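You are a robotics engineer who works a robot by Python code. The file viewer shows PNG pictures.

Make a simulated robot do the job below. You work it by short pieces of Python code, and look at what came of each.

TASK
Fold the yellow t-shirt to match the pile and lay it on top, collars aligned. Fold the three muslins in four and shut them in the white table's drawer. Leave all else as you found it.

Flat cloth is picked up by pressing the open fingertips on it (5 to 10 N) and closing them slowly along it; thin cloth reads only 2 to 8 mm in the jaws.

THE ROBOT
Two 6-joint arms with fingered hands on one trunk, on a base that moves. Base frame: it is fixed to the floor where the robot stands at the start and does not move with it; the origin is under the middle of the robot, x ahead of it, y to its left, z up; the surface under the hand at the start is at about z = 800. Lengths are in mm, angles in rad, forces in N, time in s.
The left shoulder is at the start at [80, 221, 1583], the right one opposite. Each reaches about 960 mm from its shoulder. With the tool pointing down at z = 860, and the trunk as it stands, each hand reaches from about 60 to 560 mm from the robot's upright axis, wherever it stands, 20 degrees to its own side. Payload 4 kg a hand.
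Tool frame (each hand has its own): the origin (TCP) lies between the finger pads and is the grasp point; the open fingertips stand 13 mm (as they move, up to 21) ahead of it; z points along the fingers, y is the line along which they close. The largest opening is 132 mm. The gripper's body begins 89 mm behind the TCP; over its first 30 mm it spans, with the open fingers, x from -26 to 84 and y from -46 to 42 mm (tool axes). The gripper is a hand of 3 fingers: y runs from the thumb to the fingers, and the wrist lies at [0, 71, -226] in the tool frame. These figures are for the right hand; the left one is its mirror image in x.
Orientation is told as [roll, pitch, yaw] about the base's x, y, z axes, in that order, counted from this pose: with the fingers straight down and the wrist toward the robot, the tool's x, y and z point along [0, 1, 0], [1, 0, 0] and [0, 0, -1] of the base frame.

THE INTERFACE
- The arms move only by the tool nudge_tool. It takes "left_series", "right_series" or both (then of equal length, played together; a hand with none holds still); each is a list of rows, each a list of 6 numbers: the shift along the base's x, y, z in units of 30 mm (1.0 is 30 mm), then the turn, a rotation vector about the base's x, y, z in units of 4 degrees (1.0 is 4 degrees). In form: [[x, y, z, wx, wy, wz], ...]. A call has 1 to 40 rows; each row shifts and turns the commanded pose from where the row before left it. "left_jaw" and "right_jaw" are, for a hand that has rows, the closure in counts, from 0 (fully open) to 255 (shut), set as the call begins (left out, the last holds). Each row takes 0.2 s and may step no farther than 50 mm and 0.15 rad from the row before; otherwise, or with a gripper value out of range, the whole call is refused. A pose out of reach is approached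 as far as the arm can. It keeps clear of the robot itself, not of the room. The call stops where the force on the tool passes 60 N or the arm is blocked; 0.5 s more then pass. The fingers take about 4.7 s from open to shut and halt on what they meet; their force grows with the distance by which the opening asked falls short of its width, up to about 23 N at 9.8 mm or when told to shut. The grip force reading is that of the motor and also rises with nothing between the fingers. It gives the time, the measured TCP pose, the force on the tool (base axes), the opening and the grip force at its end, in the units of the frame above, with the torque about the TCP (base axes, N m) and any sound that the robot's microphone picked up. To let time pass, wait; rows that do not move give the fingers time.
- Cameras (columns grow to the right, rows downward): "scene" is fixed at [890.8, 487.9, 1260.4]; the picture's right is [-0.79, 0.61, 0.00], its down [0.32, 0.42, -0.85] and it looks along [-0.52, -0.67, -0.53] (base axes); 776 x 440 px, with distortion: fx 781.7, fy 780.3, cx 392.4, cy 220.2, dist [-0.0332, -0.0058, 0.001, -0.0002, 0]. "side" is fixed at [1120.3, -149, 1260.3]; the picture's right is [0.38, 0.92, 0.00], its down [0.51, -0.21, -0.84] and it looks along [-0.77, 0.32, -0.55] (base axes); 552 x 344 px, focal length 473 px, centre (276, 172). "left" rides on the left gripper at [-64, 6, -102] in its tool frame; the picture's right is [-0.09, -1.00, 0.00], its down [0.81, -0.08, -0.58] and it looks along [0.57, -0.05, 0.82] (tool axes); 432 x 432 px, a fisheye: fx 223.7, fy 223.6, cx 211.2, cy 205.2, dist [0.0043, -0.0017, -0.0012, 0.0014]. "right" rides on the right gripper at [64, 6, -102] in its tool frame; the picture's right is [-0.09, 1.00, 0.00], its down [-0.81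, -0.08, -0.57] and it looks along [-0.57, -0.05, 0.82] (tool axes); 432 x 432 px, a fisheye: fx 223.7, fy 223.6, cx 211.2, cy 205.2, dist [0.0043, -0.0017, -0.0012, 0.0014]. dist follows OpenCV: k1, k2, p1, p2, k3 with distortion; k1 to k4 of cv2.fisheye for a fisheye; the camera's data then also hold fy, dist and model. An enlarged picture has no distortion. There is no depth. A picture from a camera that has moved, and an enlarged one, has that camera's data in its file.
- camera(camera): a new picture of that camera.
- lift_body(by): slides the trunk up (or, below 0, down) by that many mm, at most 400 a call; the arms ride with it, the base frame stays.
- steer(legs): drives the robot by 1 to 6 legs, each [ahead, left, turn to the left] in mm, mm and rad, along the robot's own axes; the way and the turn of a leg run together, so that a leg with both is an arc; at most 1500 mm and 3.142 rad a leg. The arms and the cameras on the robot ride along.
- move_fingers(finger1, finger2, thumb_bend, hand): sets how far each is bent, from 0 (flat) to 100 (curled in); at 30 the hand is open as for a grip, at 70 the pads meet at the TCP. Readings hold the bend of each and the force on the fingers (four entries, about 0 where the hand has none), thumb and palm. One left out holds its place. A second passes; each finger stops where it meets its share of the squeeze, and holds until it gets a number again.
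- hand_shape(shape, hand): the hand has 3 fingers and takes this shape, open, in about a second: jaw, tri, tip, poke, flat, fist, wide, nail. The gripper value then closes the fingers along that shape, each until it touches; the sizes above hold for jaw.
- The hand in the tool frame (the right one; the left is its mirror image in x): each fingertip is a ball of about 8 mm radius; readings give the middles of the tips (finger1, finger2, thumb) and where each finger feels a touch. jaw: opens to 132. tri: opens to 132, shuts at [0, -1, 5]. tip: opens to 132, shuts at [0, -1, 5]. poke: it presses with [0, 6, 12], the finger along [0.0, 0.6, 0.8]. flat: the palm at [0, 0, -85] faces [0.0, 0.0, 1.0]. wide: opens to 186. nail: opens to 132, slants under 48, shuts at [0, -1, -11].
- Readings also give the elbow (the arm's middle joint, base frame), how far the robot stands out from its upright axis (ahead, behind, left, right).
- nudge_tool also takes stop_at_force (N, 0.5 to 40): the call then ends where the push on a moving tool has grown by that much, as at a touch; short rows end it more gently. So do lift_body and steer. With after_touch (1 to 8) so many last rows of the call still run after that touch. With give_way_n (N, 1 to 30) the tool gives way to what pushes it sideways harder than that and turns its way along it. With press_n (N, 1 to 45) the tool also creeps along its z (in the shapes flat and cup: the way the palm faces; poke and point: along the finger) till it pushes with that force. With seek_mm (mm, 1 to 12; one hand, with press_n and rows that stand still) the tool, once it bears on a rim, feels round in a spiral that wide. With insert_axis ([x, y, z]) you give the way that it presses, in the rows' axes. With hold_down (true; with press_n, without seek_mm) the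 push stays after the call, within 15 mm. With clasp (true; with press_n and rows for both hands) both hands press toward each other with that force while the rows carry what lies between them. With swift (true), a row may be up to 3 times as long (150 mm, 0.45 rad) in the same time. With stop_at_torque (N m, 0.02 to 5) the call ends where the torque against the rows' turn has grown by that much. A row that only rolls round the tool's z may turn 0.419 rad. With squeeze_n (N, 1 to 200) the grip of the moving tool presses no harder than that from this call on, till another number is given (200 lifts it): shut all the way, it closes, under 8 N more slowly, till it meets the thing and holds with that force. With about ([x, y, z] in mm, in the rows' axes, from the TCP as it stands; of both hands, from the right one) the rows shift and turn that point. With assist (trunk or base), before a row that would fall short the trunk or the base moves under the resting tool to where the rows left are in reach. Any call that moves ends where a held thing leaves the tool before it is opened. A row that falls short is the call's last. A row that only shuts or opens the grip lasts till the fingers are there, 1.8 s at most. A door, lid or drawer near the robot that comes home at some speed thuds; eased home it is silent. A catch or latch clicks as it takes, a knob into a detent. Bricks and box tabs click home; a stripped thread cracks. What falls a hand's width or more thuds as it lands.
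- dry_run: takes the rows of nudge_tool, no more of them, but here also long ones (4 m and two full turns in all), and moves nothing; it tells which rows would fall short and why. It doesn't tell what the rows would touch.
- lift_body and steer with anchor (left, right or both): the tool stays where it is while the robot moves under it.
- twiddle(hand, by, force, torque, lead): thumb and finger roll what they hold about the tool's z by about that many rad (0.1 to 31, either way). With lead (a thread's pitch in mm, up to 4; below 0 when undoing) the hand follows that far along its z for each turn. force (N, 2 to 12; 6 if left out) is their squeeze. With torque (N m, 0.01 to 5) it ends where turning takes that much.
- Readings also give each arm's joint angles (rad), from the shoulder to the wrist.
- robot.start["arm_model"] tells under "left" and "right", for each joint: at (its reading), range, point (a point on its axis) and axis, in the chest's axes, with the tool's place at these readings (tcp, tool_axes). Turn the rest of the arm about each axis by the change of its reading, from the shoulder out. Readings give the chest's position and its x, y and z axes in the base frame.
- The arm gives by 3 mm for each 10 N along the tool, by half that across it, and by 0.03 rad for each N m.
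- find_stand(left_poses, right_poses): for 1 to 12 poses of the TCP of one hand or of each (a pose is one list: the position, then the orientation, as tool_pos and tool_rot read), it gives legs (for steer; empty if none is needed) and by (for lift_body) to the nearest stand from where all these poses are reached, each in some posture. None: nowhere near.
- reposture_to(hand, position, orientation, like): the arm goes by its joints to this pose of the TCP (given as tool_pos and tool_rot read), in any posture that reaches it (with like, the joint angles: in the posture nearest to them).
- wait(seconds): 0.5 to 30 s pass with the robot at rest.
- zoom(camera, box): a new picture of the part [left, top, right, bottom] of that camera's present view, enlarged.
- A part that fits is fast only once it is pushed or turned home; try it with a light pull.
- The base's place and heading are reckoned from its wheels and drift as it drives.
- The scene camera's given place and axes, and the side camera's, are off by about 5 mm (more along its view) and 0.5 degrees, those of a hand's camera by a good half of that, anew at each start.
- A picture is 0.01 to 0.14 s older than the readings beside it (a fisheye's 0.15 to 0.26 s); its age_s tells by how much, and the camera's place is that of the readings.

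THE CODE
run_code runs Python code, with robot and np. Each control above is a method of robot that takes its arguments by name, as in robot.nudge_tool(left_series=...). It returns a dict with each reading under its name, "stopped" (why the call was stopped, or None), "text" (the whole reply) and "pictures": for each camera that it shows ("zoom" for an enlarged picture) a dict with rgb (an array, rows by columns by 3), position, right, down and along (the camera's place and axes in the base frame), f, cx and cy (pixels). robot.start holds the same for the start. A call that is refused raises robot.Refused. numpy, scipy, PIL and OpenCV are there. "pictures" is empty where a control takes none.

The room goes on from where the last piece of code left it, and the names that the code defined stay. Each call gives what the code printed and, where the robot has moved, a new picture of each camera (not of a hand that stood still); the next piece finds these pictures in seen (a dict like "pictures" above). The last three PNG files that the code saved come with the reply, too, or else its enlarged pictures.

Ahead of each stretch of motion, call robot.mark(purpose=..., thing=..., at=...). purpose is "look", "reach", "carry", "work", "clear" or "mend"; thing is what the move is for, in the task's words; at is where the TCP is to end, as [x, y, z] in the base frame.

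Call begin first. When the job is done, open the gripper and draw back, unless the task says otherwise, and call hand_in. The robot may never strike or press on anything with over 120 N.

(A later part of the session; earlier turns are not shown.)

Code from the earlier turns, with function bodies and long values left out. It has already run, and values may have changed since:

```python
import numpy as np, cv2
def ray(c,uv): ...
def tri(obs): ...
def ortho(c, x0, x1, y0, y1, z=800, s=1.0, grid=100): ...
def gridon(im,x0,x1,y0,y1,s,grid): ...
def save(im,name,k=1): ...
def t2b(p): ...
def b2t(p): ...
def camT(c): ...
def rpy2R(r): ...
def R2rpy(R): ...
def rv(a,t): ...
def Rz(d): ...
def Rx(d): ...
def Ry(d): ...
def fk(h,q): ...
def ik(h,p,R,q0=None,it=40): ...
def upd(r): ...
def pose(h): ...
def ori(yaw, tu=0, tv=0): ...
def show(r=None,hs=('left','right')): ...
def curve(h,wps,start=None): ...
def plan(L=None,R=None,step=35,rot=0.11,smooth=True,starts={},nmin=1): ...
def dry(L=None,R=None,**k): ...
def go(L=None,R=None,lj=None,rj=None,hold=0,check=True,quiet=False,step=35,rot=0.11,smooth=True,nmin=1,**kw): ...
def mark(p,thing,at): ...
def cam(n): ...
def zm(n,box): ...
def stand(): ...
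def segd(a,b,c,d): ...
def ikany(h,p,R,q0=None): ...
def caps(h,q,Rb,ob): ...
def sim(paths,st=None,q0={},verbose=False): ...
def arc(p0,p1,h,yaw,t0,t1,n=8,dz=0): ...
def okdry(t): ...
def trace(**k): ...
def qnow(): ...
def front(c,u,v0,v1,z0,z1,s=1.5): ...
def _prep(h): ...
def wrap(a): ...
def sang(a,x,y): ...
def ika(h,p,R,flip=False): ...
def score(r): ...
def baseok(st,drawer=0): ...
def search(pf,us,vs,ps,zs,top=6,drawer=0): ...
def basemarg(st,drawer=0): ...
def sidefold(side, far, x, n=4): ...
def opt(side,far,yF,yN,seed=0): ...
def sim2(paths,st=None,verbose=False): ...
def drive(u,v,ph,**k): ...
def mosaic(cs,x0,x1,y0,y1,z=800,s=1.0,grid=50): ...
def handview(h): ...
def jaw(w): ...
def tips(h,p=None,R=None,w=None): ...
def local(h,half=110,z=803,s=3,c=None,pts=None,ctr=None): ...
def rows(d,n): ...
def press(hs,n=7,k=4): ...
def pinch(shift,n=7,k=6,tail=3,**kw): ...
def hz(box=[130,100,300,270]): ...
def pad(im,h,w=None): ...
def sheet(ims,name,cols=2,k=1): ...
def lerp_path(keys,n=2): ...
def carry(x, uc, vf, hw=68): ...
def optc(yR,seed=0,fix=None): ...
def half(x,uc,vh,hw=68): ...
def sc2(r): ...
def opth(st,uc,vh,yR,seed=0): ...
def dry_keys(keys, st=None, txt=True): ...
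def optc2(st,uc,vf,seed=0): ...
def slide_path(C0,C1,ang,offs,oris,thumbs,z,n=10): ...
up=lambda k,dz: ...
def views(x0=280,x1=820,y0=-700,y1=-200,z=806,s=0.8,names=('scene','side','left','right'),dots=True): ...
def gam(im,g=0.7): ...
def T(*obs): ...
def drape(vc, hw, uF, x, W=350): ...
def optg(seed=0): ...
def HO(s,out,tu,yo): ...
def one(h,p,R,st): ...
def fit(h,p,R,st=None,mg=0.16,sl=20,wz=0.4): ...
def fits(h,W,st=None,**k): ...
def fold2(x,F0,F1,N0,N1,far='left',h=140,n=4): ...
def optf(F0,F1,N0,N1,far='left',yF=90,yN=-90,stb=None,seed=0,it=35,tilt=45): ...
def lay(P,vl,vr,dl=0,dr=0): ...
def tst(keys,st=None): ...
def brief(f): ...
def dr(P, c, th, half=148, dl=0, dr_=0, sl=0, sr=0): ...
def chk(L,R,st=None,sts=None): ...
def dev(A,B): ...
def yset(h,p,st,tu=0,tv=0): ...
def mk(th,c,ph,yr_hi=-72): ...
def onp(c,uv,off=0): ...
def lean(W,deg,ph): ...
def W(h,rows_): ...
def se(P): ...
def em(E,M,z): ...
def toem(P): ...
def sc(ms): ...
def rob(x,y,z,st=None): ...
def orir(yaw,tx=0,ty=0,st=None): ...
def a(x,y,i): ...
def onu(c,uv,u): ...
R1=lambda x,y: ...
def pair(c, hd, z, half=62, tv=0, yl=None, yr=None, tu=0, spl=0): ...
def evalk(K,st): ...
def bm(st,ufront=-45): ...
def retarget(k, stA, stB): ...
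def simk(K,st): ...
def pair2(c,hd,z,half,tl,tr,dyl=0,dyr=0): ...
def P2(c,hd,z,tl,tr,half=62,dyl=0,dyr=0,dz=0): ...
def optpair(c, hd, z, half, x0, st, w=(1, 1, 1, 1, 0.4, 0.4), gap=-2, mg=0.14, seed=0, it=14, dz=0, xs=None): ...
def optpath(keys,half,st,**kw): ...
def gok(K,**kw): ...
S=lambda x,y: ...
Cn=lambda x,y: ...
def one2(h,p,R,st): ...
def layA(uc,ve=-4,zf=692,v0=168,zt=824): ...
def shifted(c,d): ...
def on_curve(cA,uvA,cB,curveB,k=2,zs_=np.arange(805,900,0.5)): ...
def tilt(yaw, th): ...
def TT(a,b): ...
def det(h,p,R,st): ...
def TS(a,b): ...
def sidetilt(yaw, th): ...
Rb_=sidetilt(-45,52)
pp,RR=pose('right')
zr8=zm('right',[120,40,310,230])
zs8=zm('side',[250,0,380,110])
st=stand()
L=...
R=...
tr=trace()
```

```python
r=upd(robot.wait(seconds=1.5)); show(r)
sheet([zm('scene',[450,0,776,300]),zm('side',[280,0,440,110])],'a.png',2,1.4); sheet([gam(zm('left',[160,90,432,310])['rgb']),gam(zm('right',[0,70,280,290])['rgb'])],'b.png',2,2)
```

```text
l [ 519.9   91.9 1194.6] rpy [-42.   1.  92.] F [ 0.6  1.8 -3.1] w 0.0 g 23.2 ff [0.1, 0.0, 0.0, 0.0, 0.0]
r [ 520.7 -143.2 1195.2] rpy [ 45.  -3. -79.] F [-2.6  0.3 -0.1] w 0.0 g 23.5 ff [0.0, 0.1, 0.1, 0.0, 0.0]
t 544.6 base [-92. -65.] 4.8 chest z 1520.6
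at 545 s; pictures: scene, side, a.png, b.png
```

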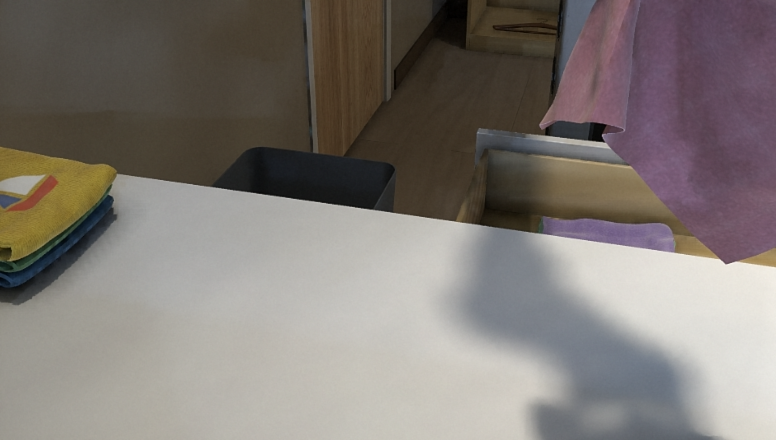

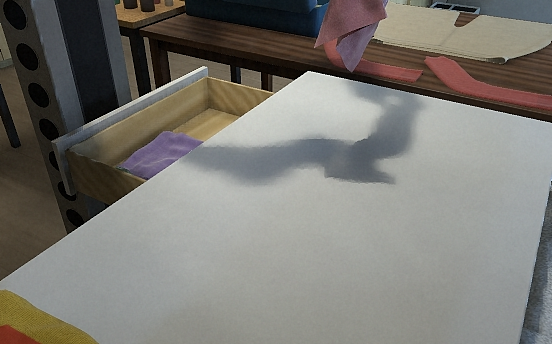

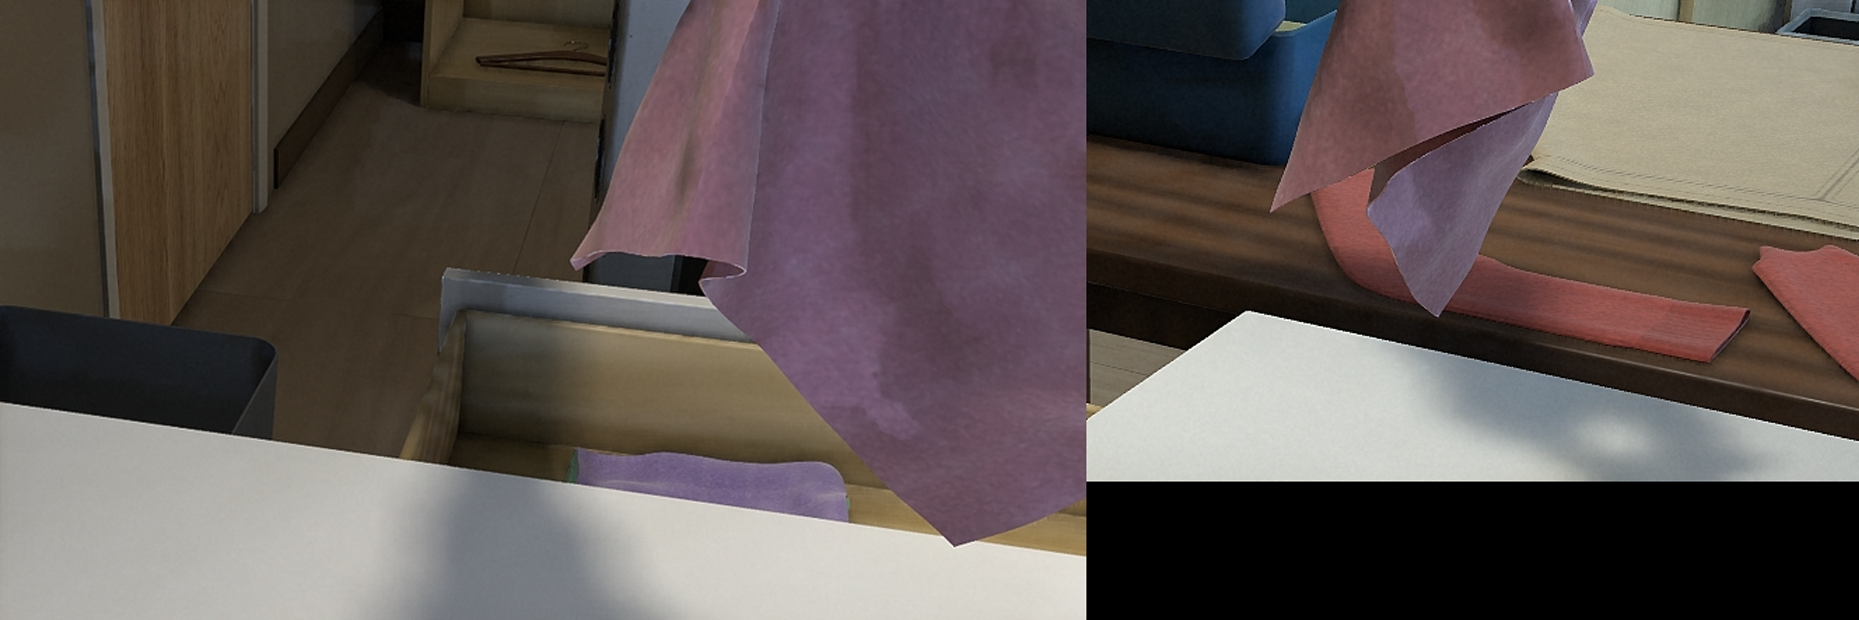

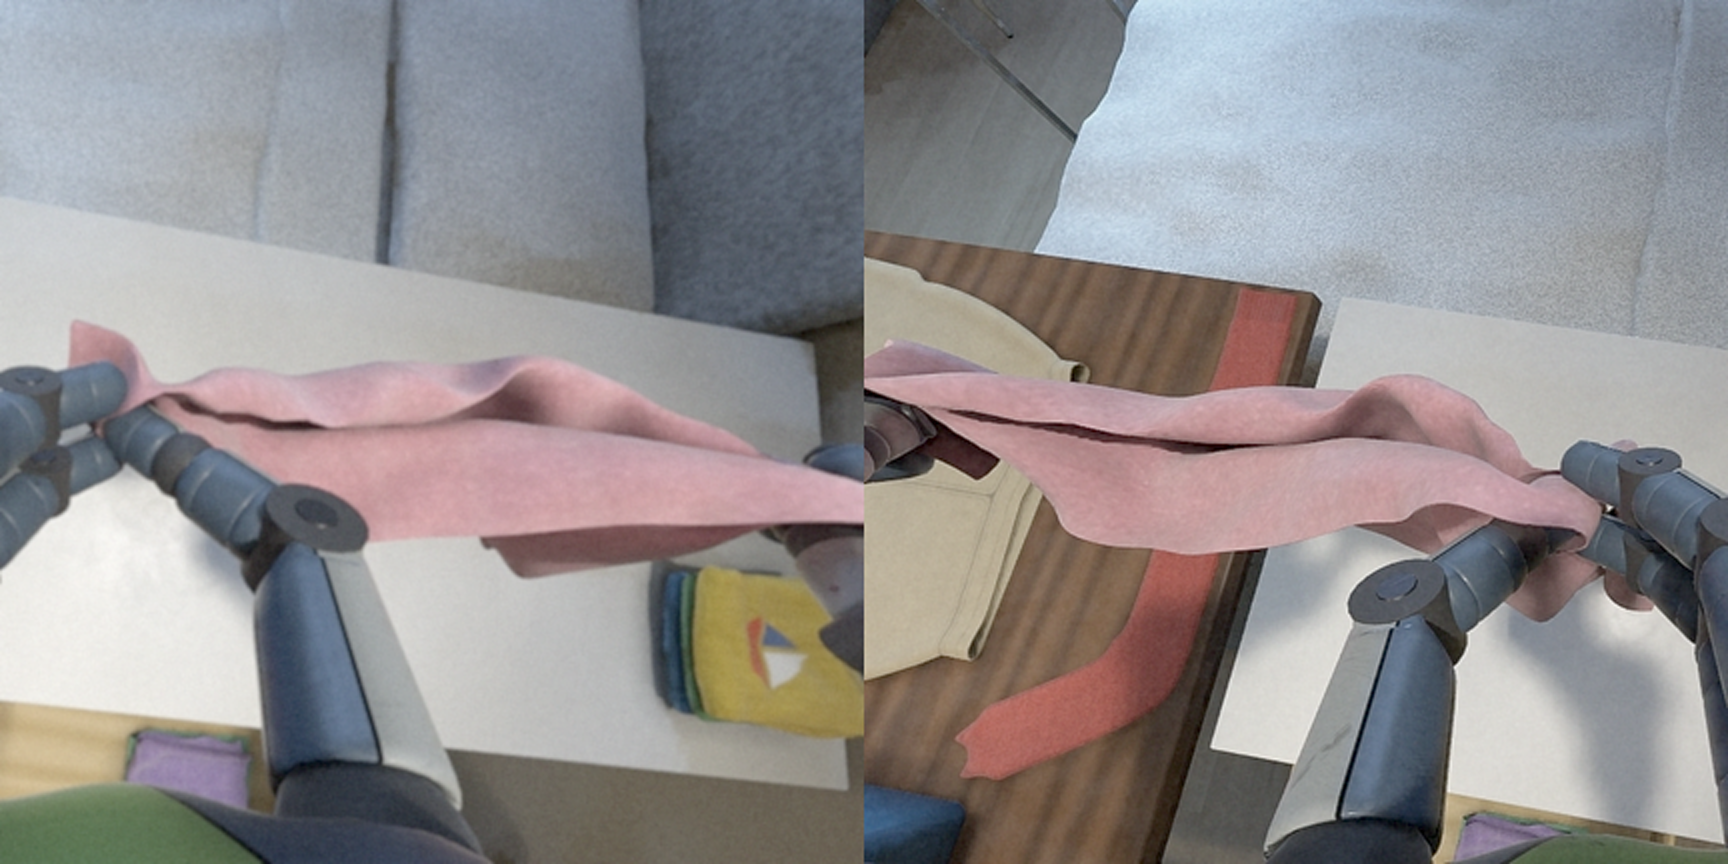

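```python
za=zm('right',[165,135,265,235]); zb=zm('left',[380,150,432,260])
sheet([gam(za['rgb']),gam(zb['rgb'])],'b.png',2,2.2)
print({k:v_ for k,v_ in r.items() if k.startswith('right') and k not in('right_joints',)})
```

```text
{'right_tool_pos': [502.0, 199.0, 1195.2], 'right_tool_rot': [0.778, -0.054, -0.733], 'right_wrist_force': [-2.3, -1.3, -0.1], 'right_mean force': [-2.25, -1.12, -0.07], 'right_ft_torque': [0.1, -0.19, -0.14], 'right_width': 0.0, 'right_grasp_force': 23.5, 'right_shape': 'jaw', 'right_bend': [71.0, 72.0, 70.0], 'right_finger forces': [0.0, 0.1, 0.1, 0.0, 0.0, 0.0], 'right_fingertips': [[12.1, 3.1, 6.8], [-12.3, 3.0, 4.8], [0.2, -5.5, 3.7]], 'right_joint angles': [-0.037, 0.154, 0.0, 2.164, 0.705, -1.602, 1.48], 'right_elbow': [240.0, -154.0, 1156.0]}
at 545 s; pictures: b.png
```

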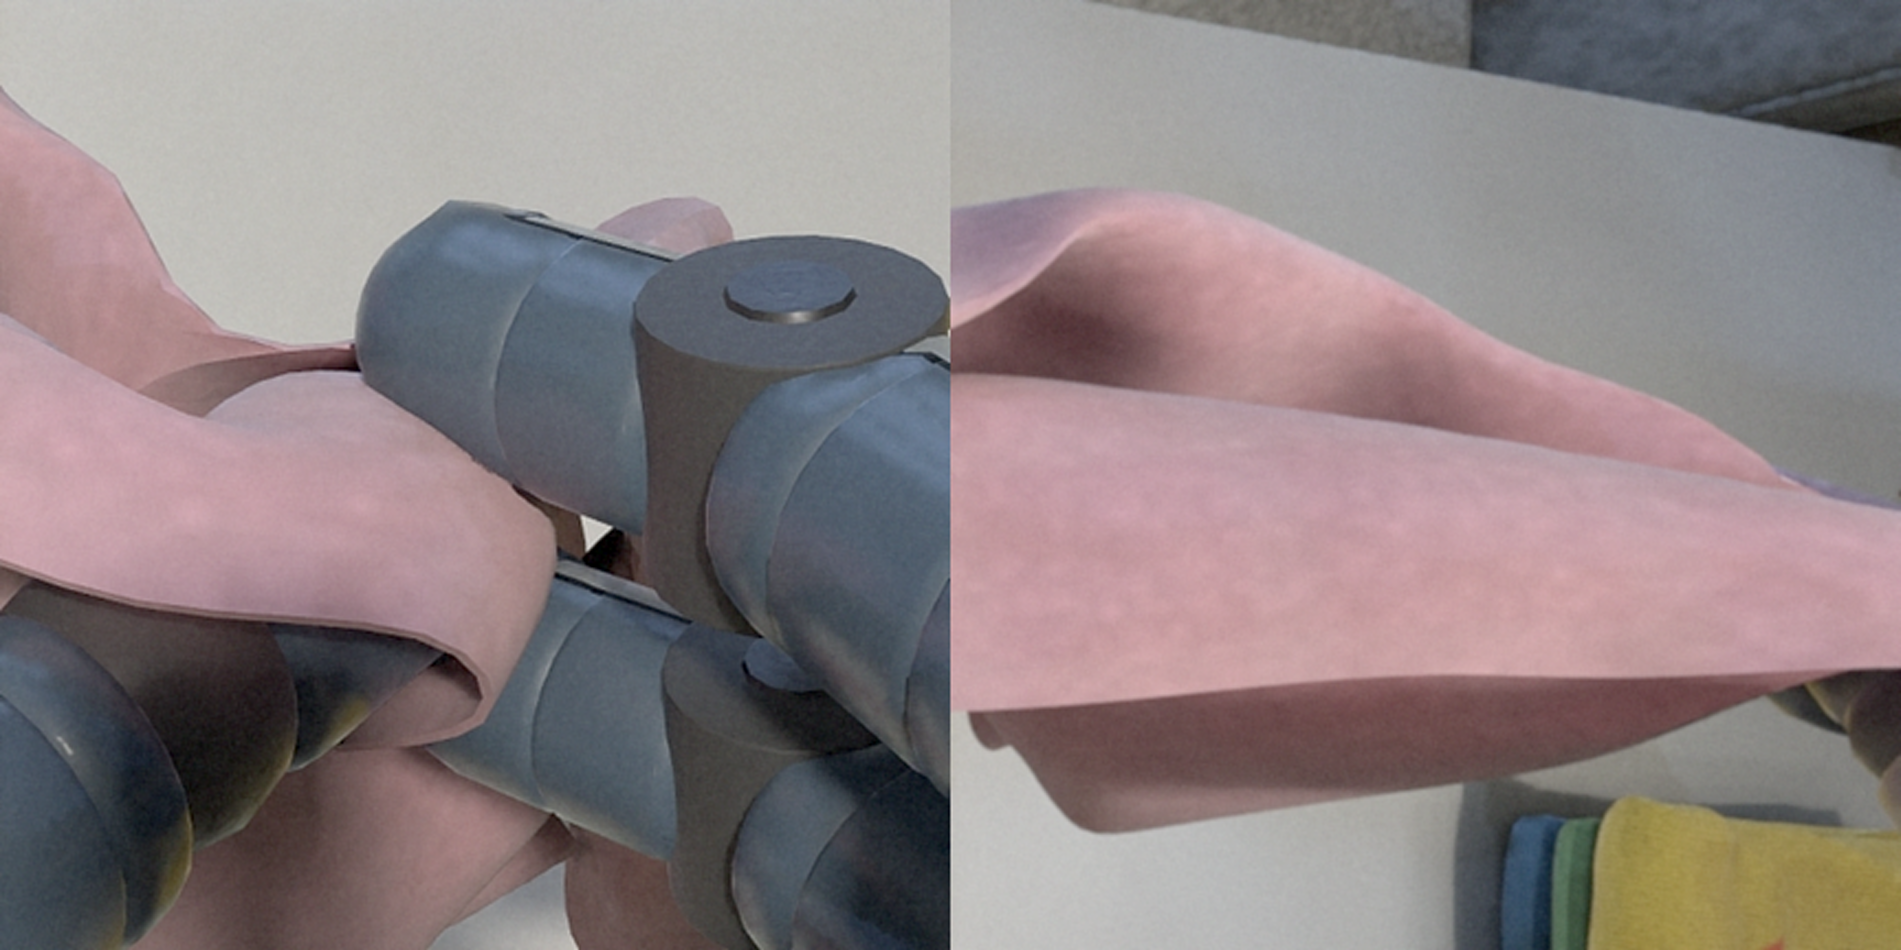

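```python
mark('mend','pink muslin',[520,-143,1195])
r=upd(robot.move_fingers(finger1=58,hand='right')); show(r); print(r['right_bend'],r['right_fingertips'],r['stopped'])
sheet([zm('scene',[450,0,776,300]),zm('side',[280,0,440,110])],'a.png',2,1.4); sheet([gam(zm('right',[165,135,265,235])['rgb']),gam(zm('right',[0,70,280,290])['rgb'])],'b.png',2,2)
```

```text
l [ 519.9   91.9 1194.6] rpy [-42.   1.  92.] F [ 0.7  1.7 -3.3] w 0.0 g 22.8 ff [0.0, 0.1, 0.0, 0.0, 0.1]
r [ 520.6 -143.3 1195.2] rpy [ 45.  -3. -79.] F [-2.   0.5  0.1] w 15.9 g 0.0 ff [0.1, 0.0, 0.1, 0.1, 0.1]
t 545.9 base [-92. -65.] 4.8 chest z 1520.6 
[58.0, 71.0, 70.0] [[11.6, 28.2, 4.6], [-11.5, 6.3, 5.6], [0.2, -0.5, 3.5]] None
at 547 s; pictures: scene, right, side, a.png, b.png
```

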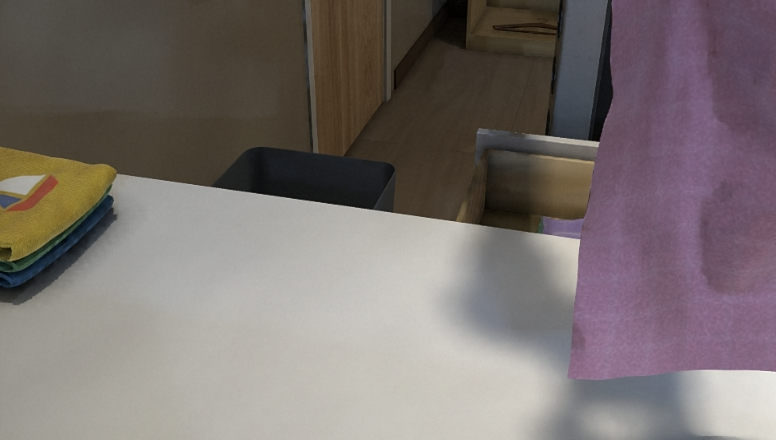

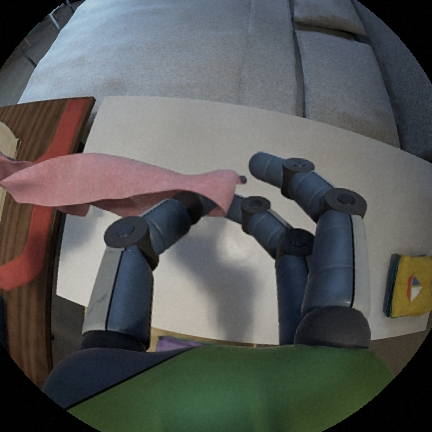

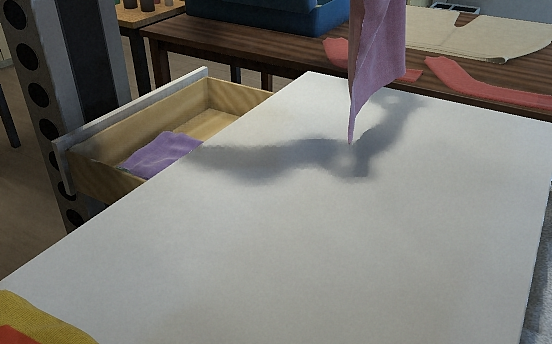

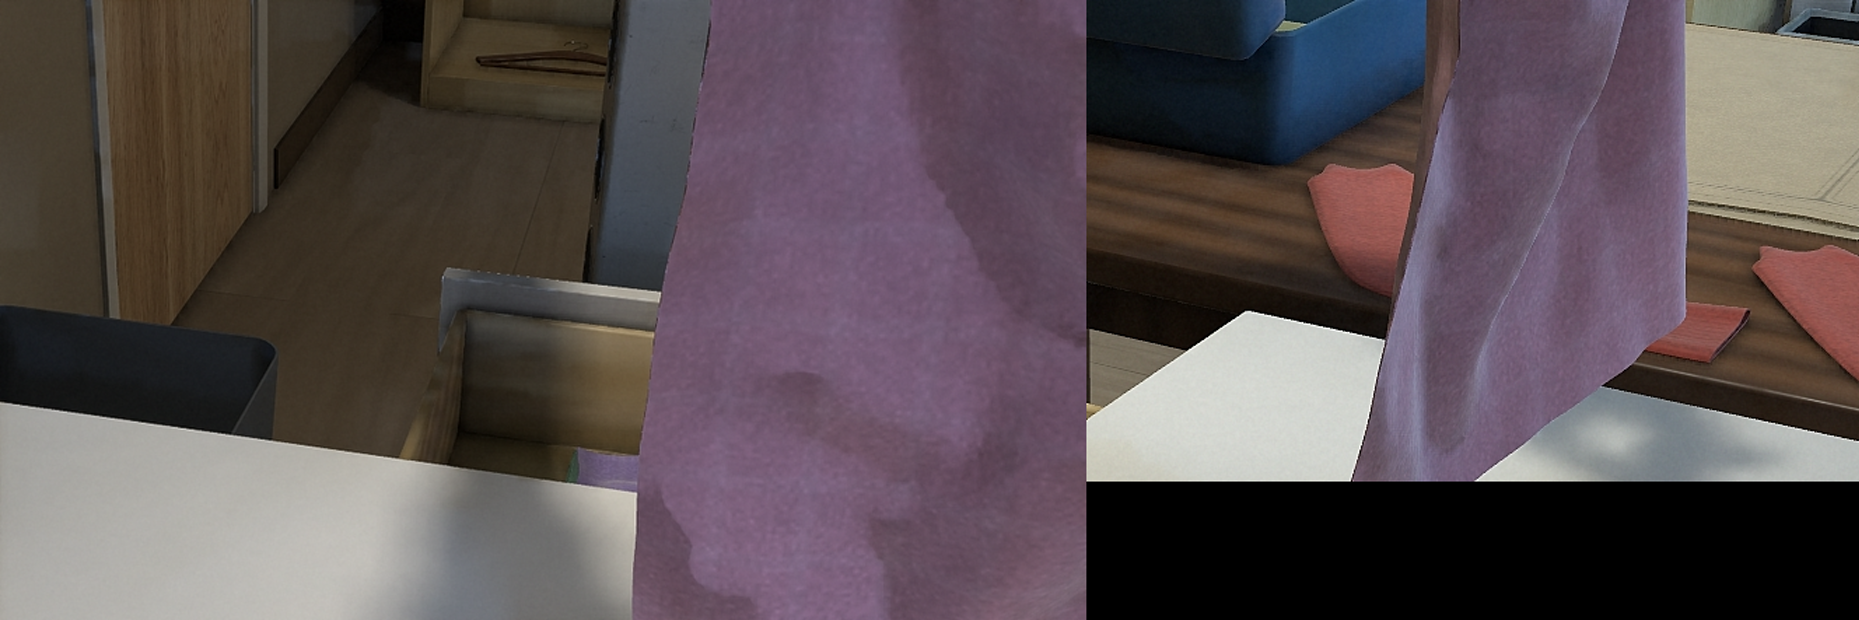

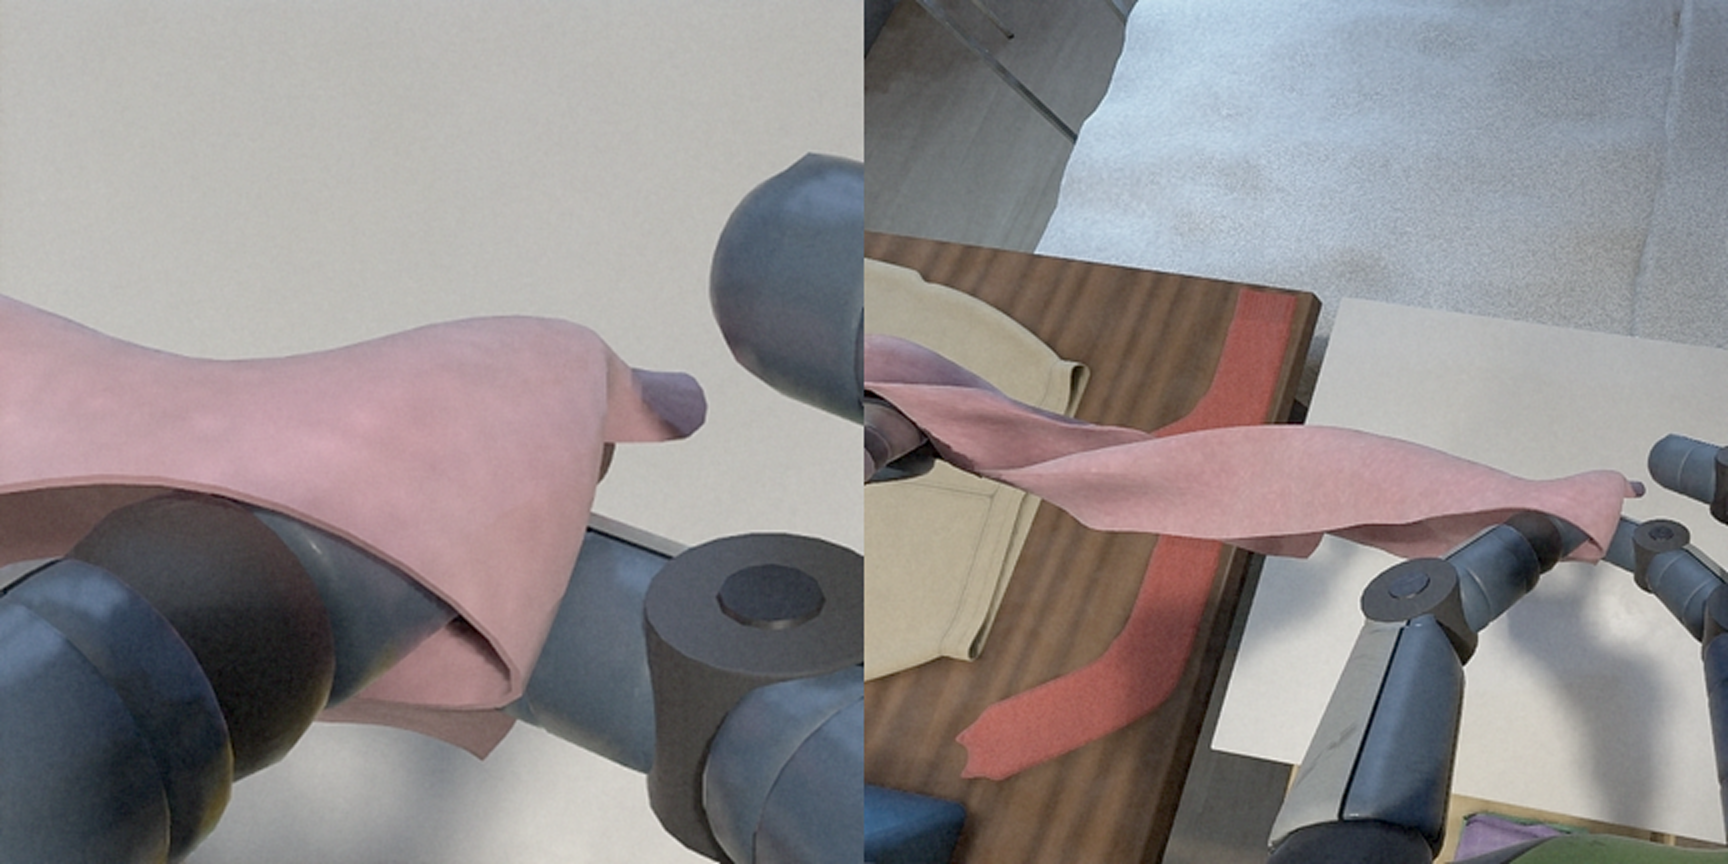

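```python
r=upd(robot.move_fingers(finger1=80,hand='right')); show(r); print(r['right_bend'],r['right_fingertips'],r['stopped'])
sheet([cam('scene'),zm('side',[280,0,480,170])],'a.png',2,1.4); sheet([gam(zm('left',[160,90,432,310])['rgb']),gam(zm('right',[0,70,280,290])['rgb'])],'b.png',2,2)
```

```text
l [ 519.9   91.9 1194.6] rpy [-42.   1.  92.] F [ 0.7  1.8 -3.3] w 0.0 g 22.9 ff [0.0, 0.0, 0.0, 0.0, 0.0]
r [ 520.7 -143.2 1195.2] rpy [ 45.  -3. -79.] F [-2.3  0.5 -0.1] w 0.3 g 0.0 ff [0.0, 0.0, 0.0, 0.1, 0.1]
t 551.3 base [-92. -65.] 4.8 chest z 1520.6 
[71.0, 71.0, 70.0] [[12.2, 8.9, 0.2], [-11.5, 6.3, 5.6], [0.2, -0.5, 3.5]] None
at 552 s; pictures: scene, right, side, a.png, b.png
```

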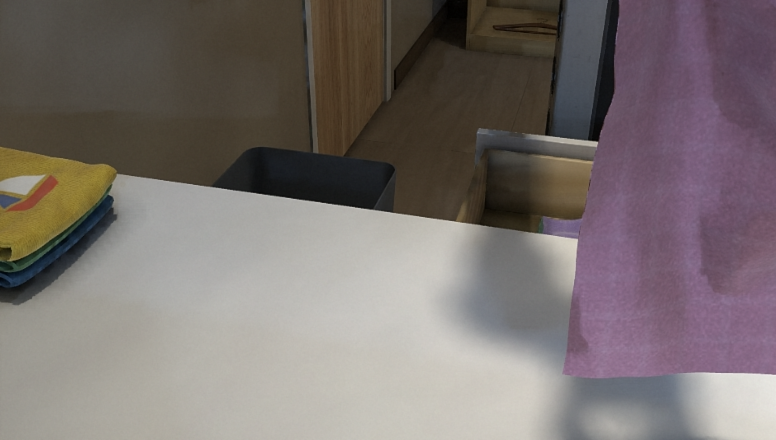

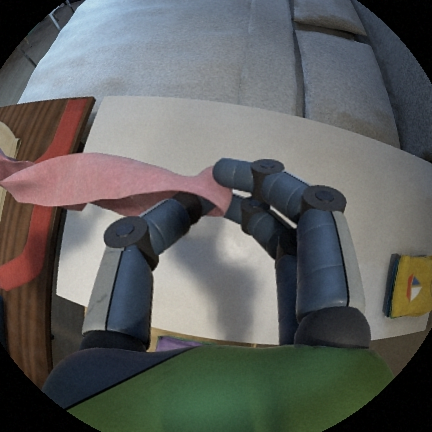

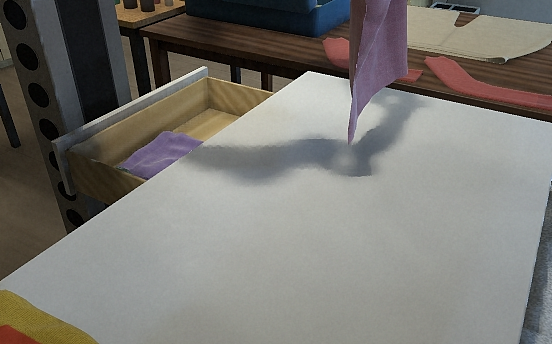

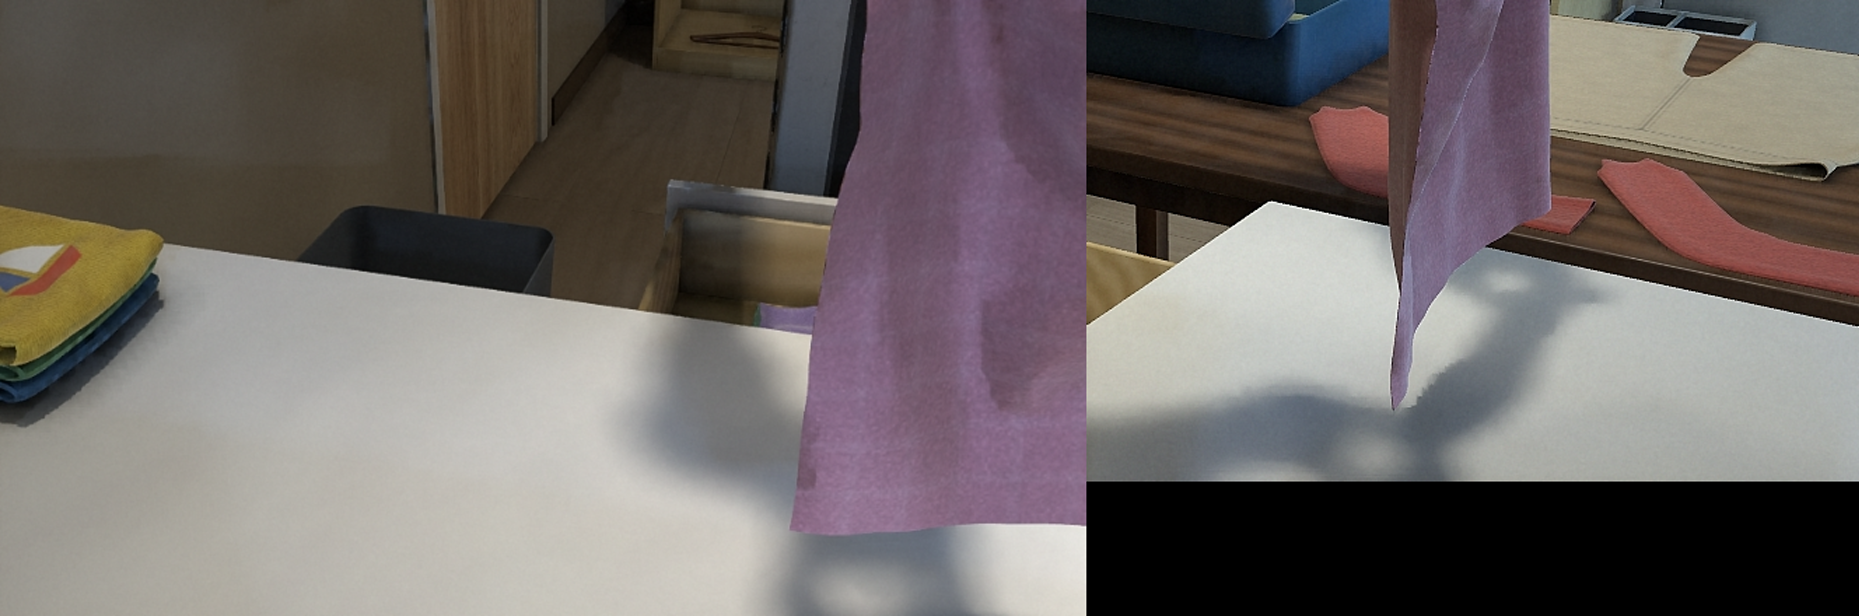

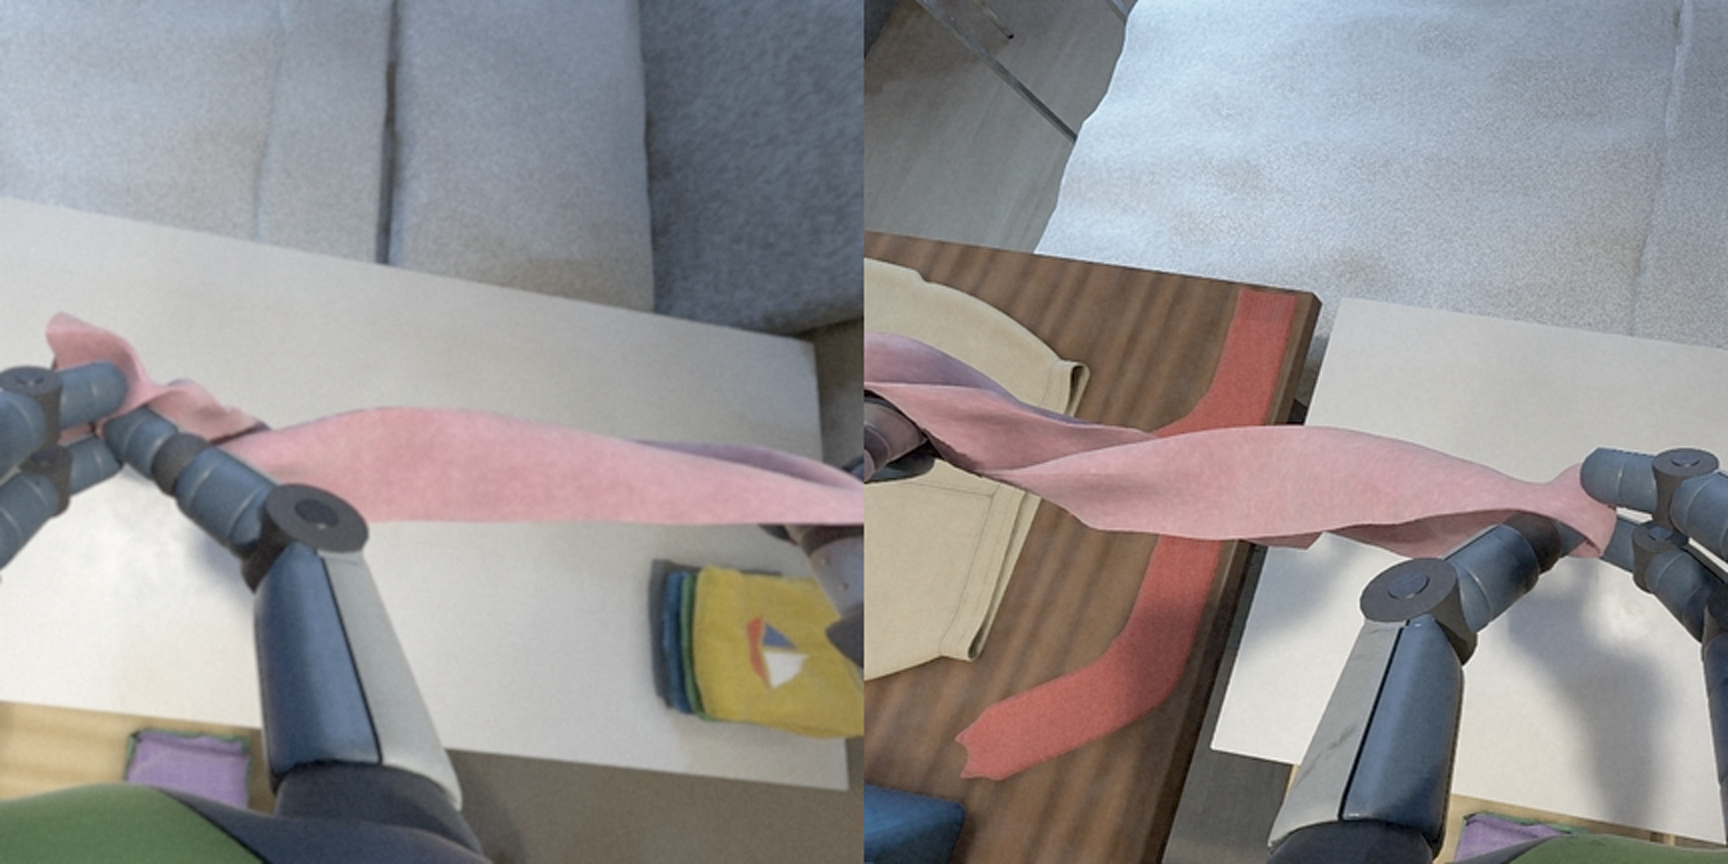

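```python
cs=cam('scene'); cd=cam('side')
print('right bottom',T((cs,(566,374)),(cd,(351.5,145))).round())
o_=np.array(cd['position']); d_=np.array(ray(cd,(407.5,73))); d_=d_[1] if d_.ndim>1 else d_
for v_ in (80,110,140,170): print('left bottom',(o_+d_*(v_-o_[1])/d_[1]).round())
save(gam(cd['rgb']),'a.png',2)
```

```text
[ 563. -136.  863.] [1.1, 1.1]
right bottom [ 563. -136.  863.]
left bottom [583.  80. 920.]
left bottom [575. 110. 908.]
left bottom [567. 140. 896.]
left bottom [560. 170. 885.]
at 552 s; pictures: a.png
```

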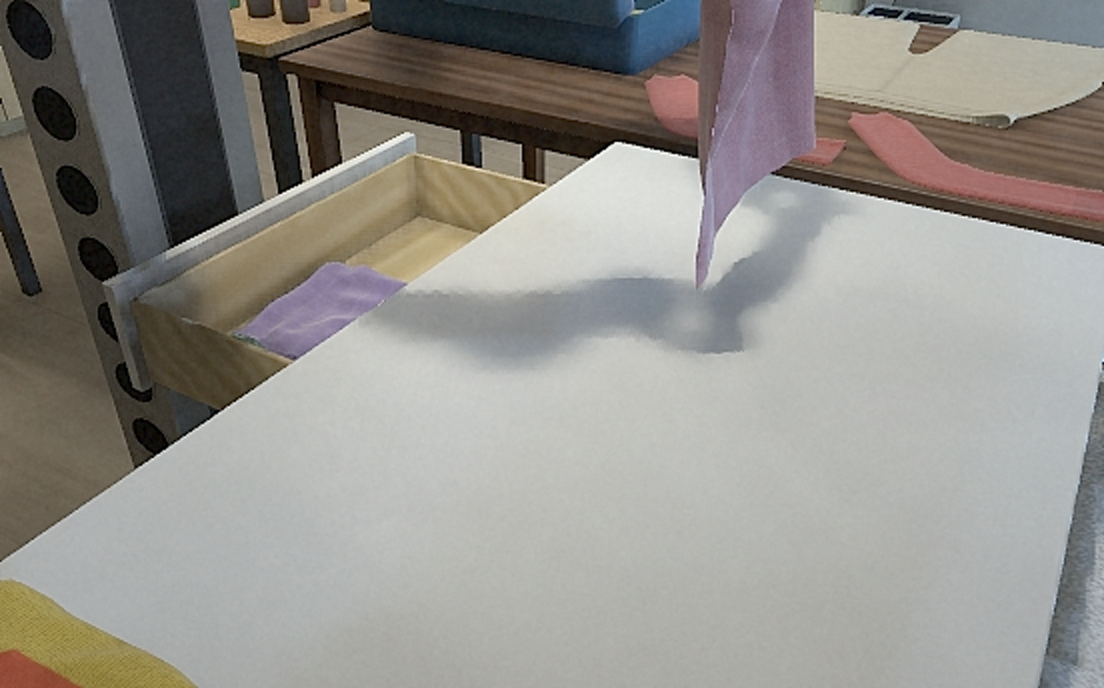

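```python
st=stand()
keys=[(630,1185,-45,124),(715,1150,-48,126),(700,1108,-48,127),(640,1085,-46,127),(560,1035,-42,127),(455,945,-38,127),(365,878,-34,127),(332,862,-33,127)]
L=[];R=[]
for i,(u_,z_,tu,hw) in enumerate(keys):
    vc=-38 if i==0 else -50; dz_=8 if z_>1000 else (4 if z_>900 else 0)
    L.append(((u_,vc+hw,z_-dz_),ori(90,tu,0))); R.append(((u_,vc-hw,z_+dz_),ori(-74,tu,-5)))
plan(L,R); print(sim2(trace()))
mark('work','pink muslin',[332,-177,862])
r=go(L,R,step=26)
print(r['right_fingertips'])
sheet([cam('scene'),zm('side',[220,40,480,220])],'a.png',2,1.4); sheet([gam(cam('left')['rgb']),gam(cam('right')['rgb'])],'b.png',2,2)
```

```text
{'slack': 96, 'marg': 0.41, 'gap': 150, 'body': 44, 'vmin': -340, 'zlow': 910}
l [331.6  77.  862.2] rpy [-33.   0.  90.] F [ 1.   1.2 -2.5] w 0.0 g 22.7 ff [0.1, 0.0, 0.0, 0.0, 0.0]
r [ 330.8 -176.9  862. ] rpy [ 33.  -4. -75.] F [-1.3  0.5  0.1] w 0.0 g 0.0 ff [0.0, 0.1, 0.0, 0.0, 0.0]
t 558.1 base [-92. -65.] 4.8 chest z 1520.6 
[[12.2, 8.9, 0.2], [-12.4, 5.3, 5.4], [0.2, -0.5, 3.5]]
at 558 s; pictures: scene, right, left, side, a.png, b.png
```

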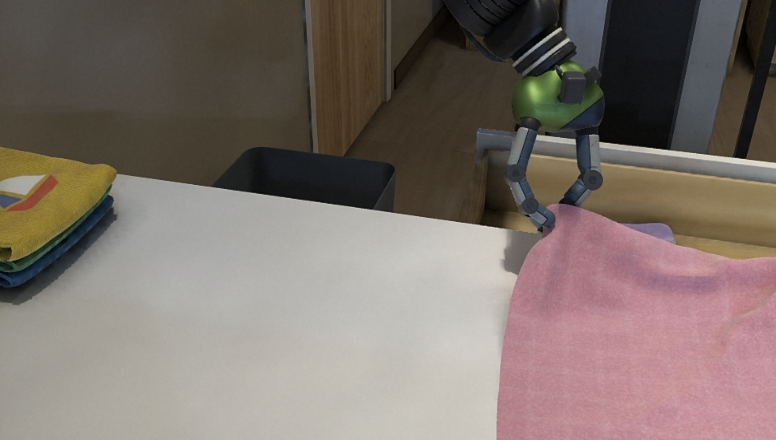

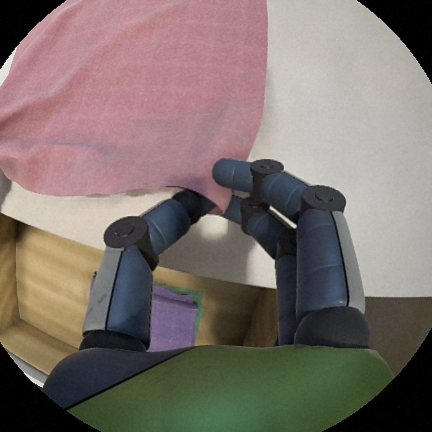

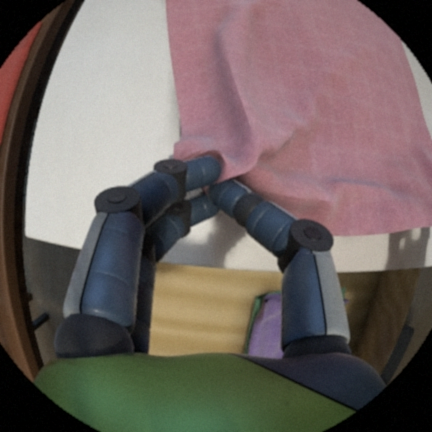

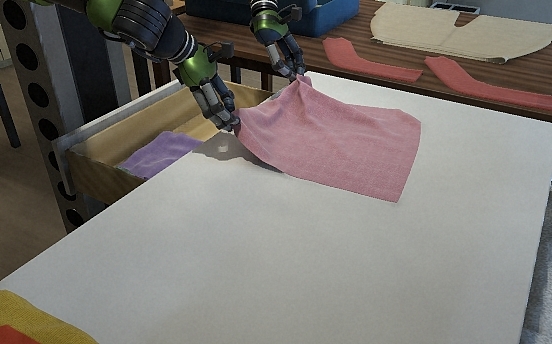

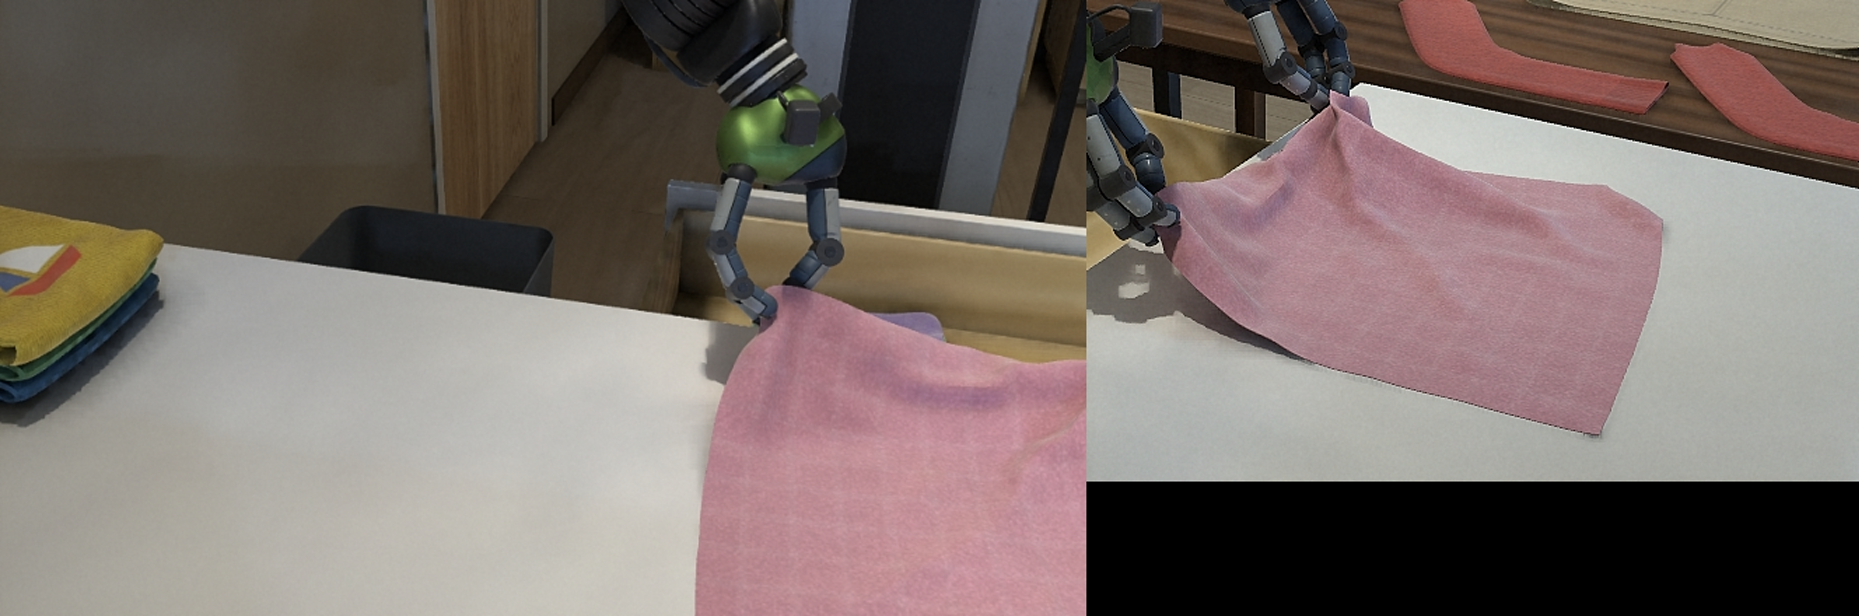

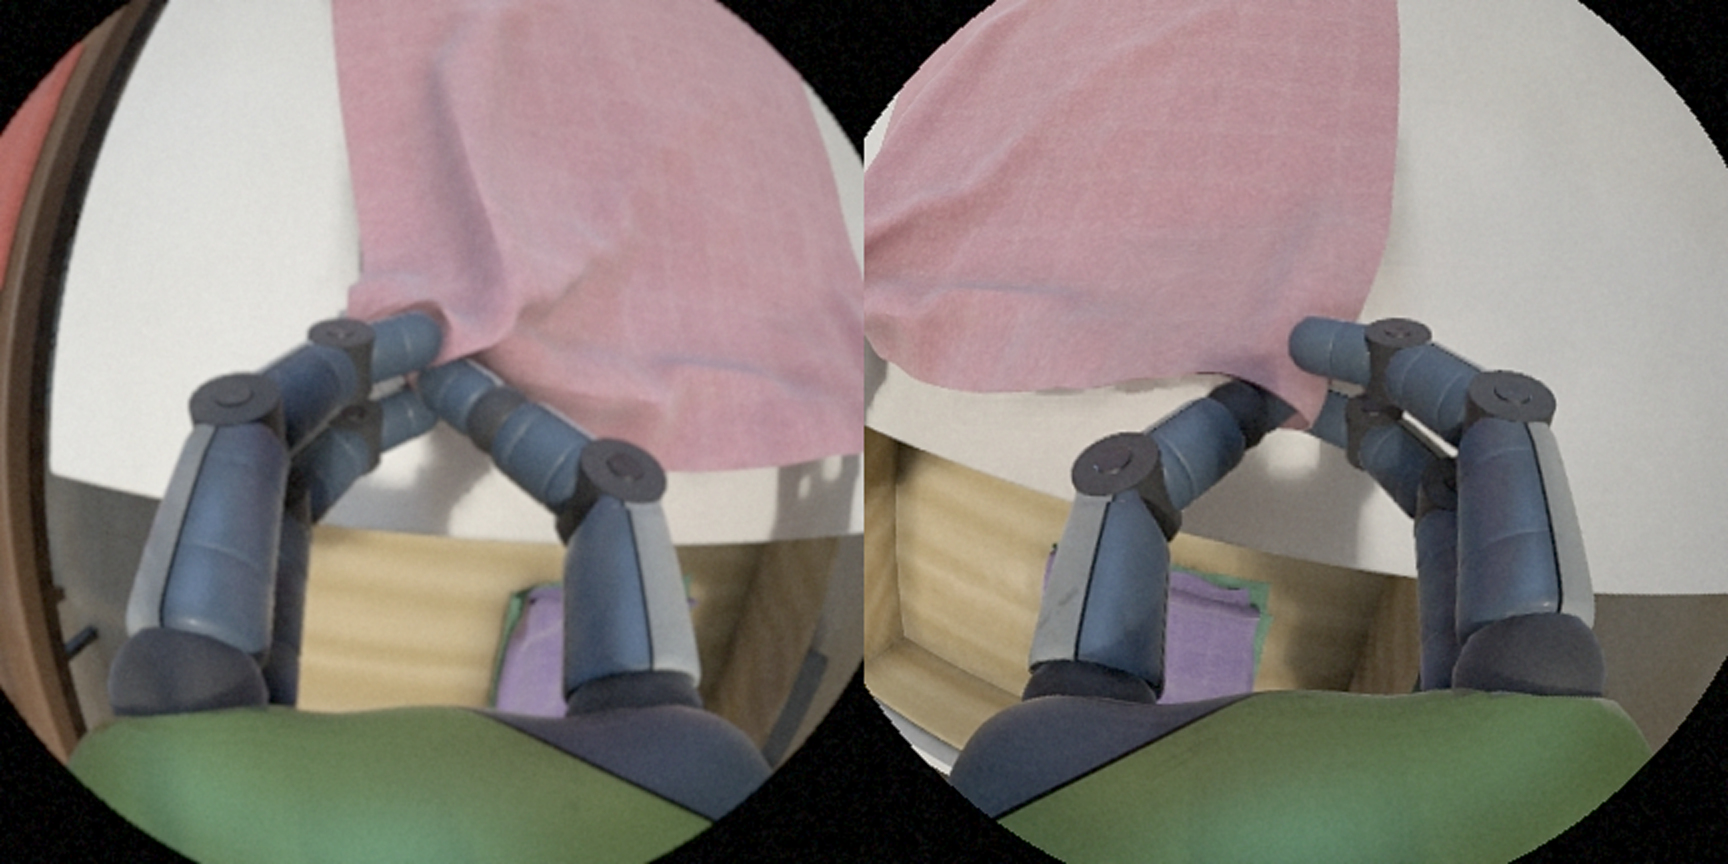

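```python
zs=zm('side',[380,95,440,135]); save(gam(zs['rgb']),'a.png',2)
cd=zm('side',[220,40,480,220]); save(gam(ortho(cd,260,700,-230,190,803,2,50)),'b.png',1)
```

```text
at 558 s; pictures: a.png, b.png
```

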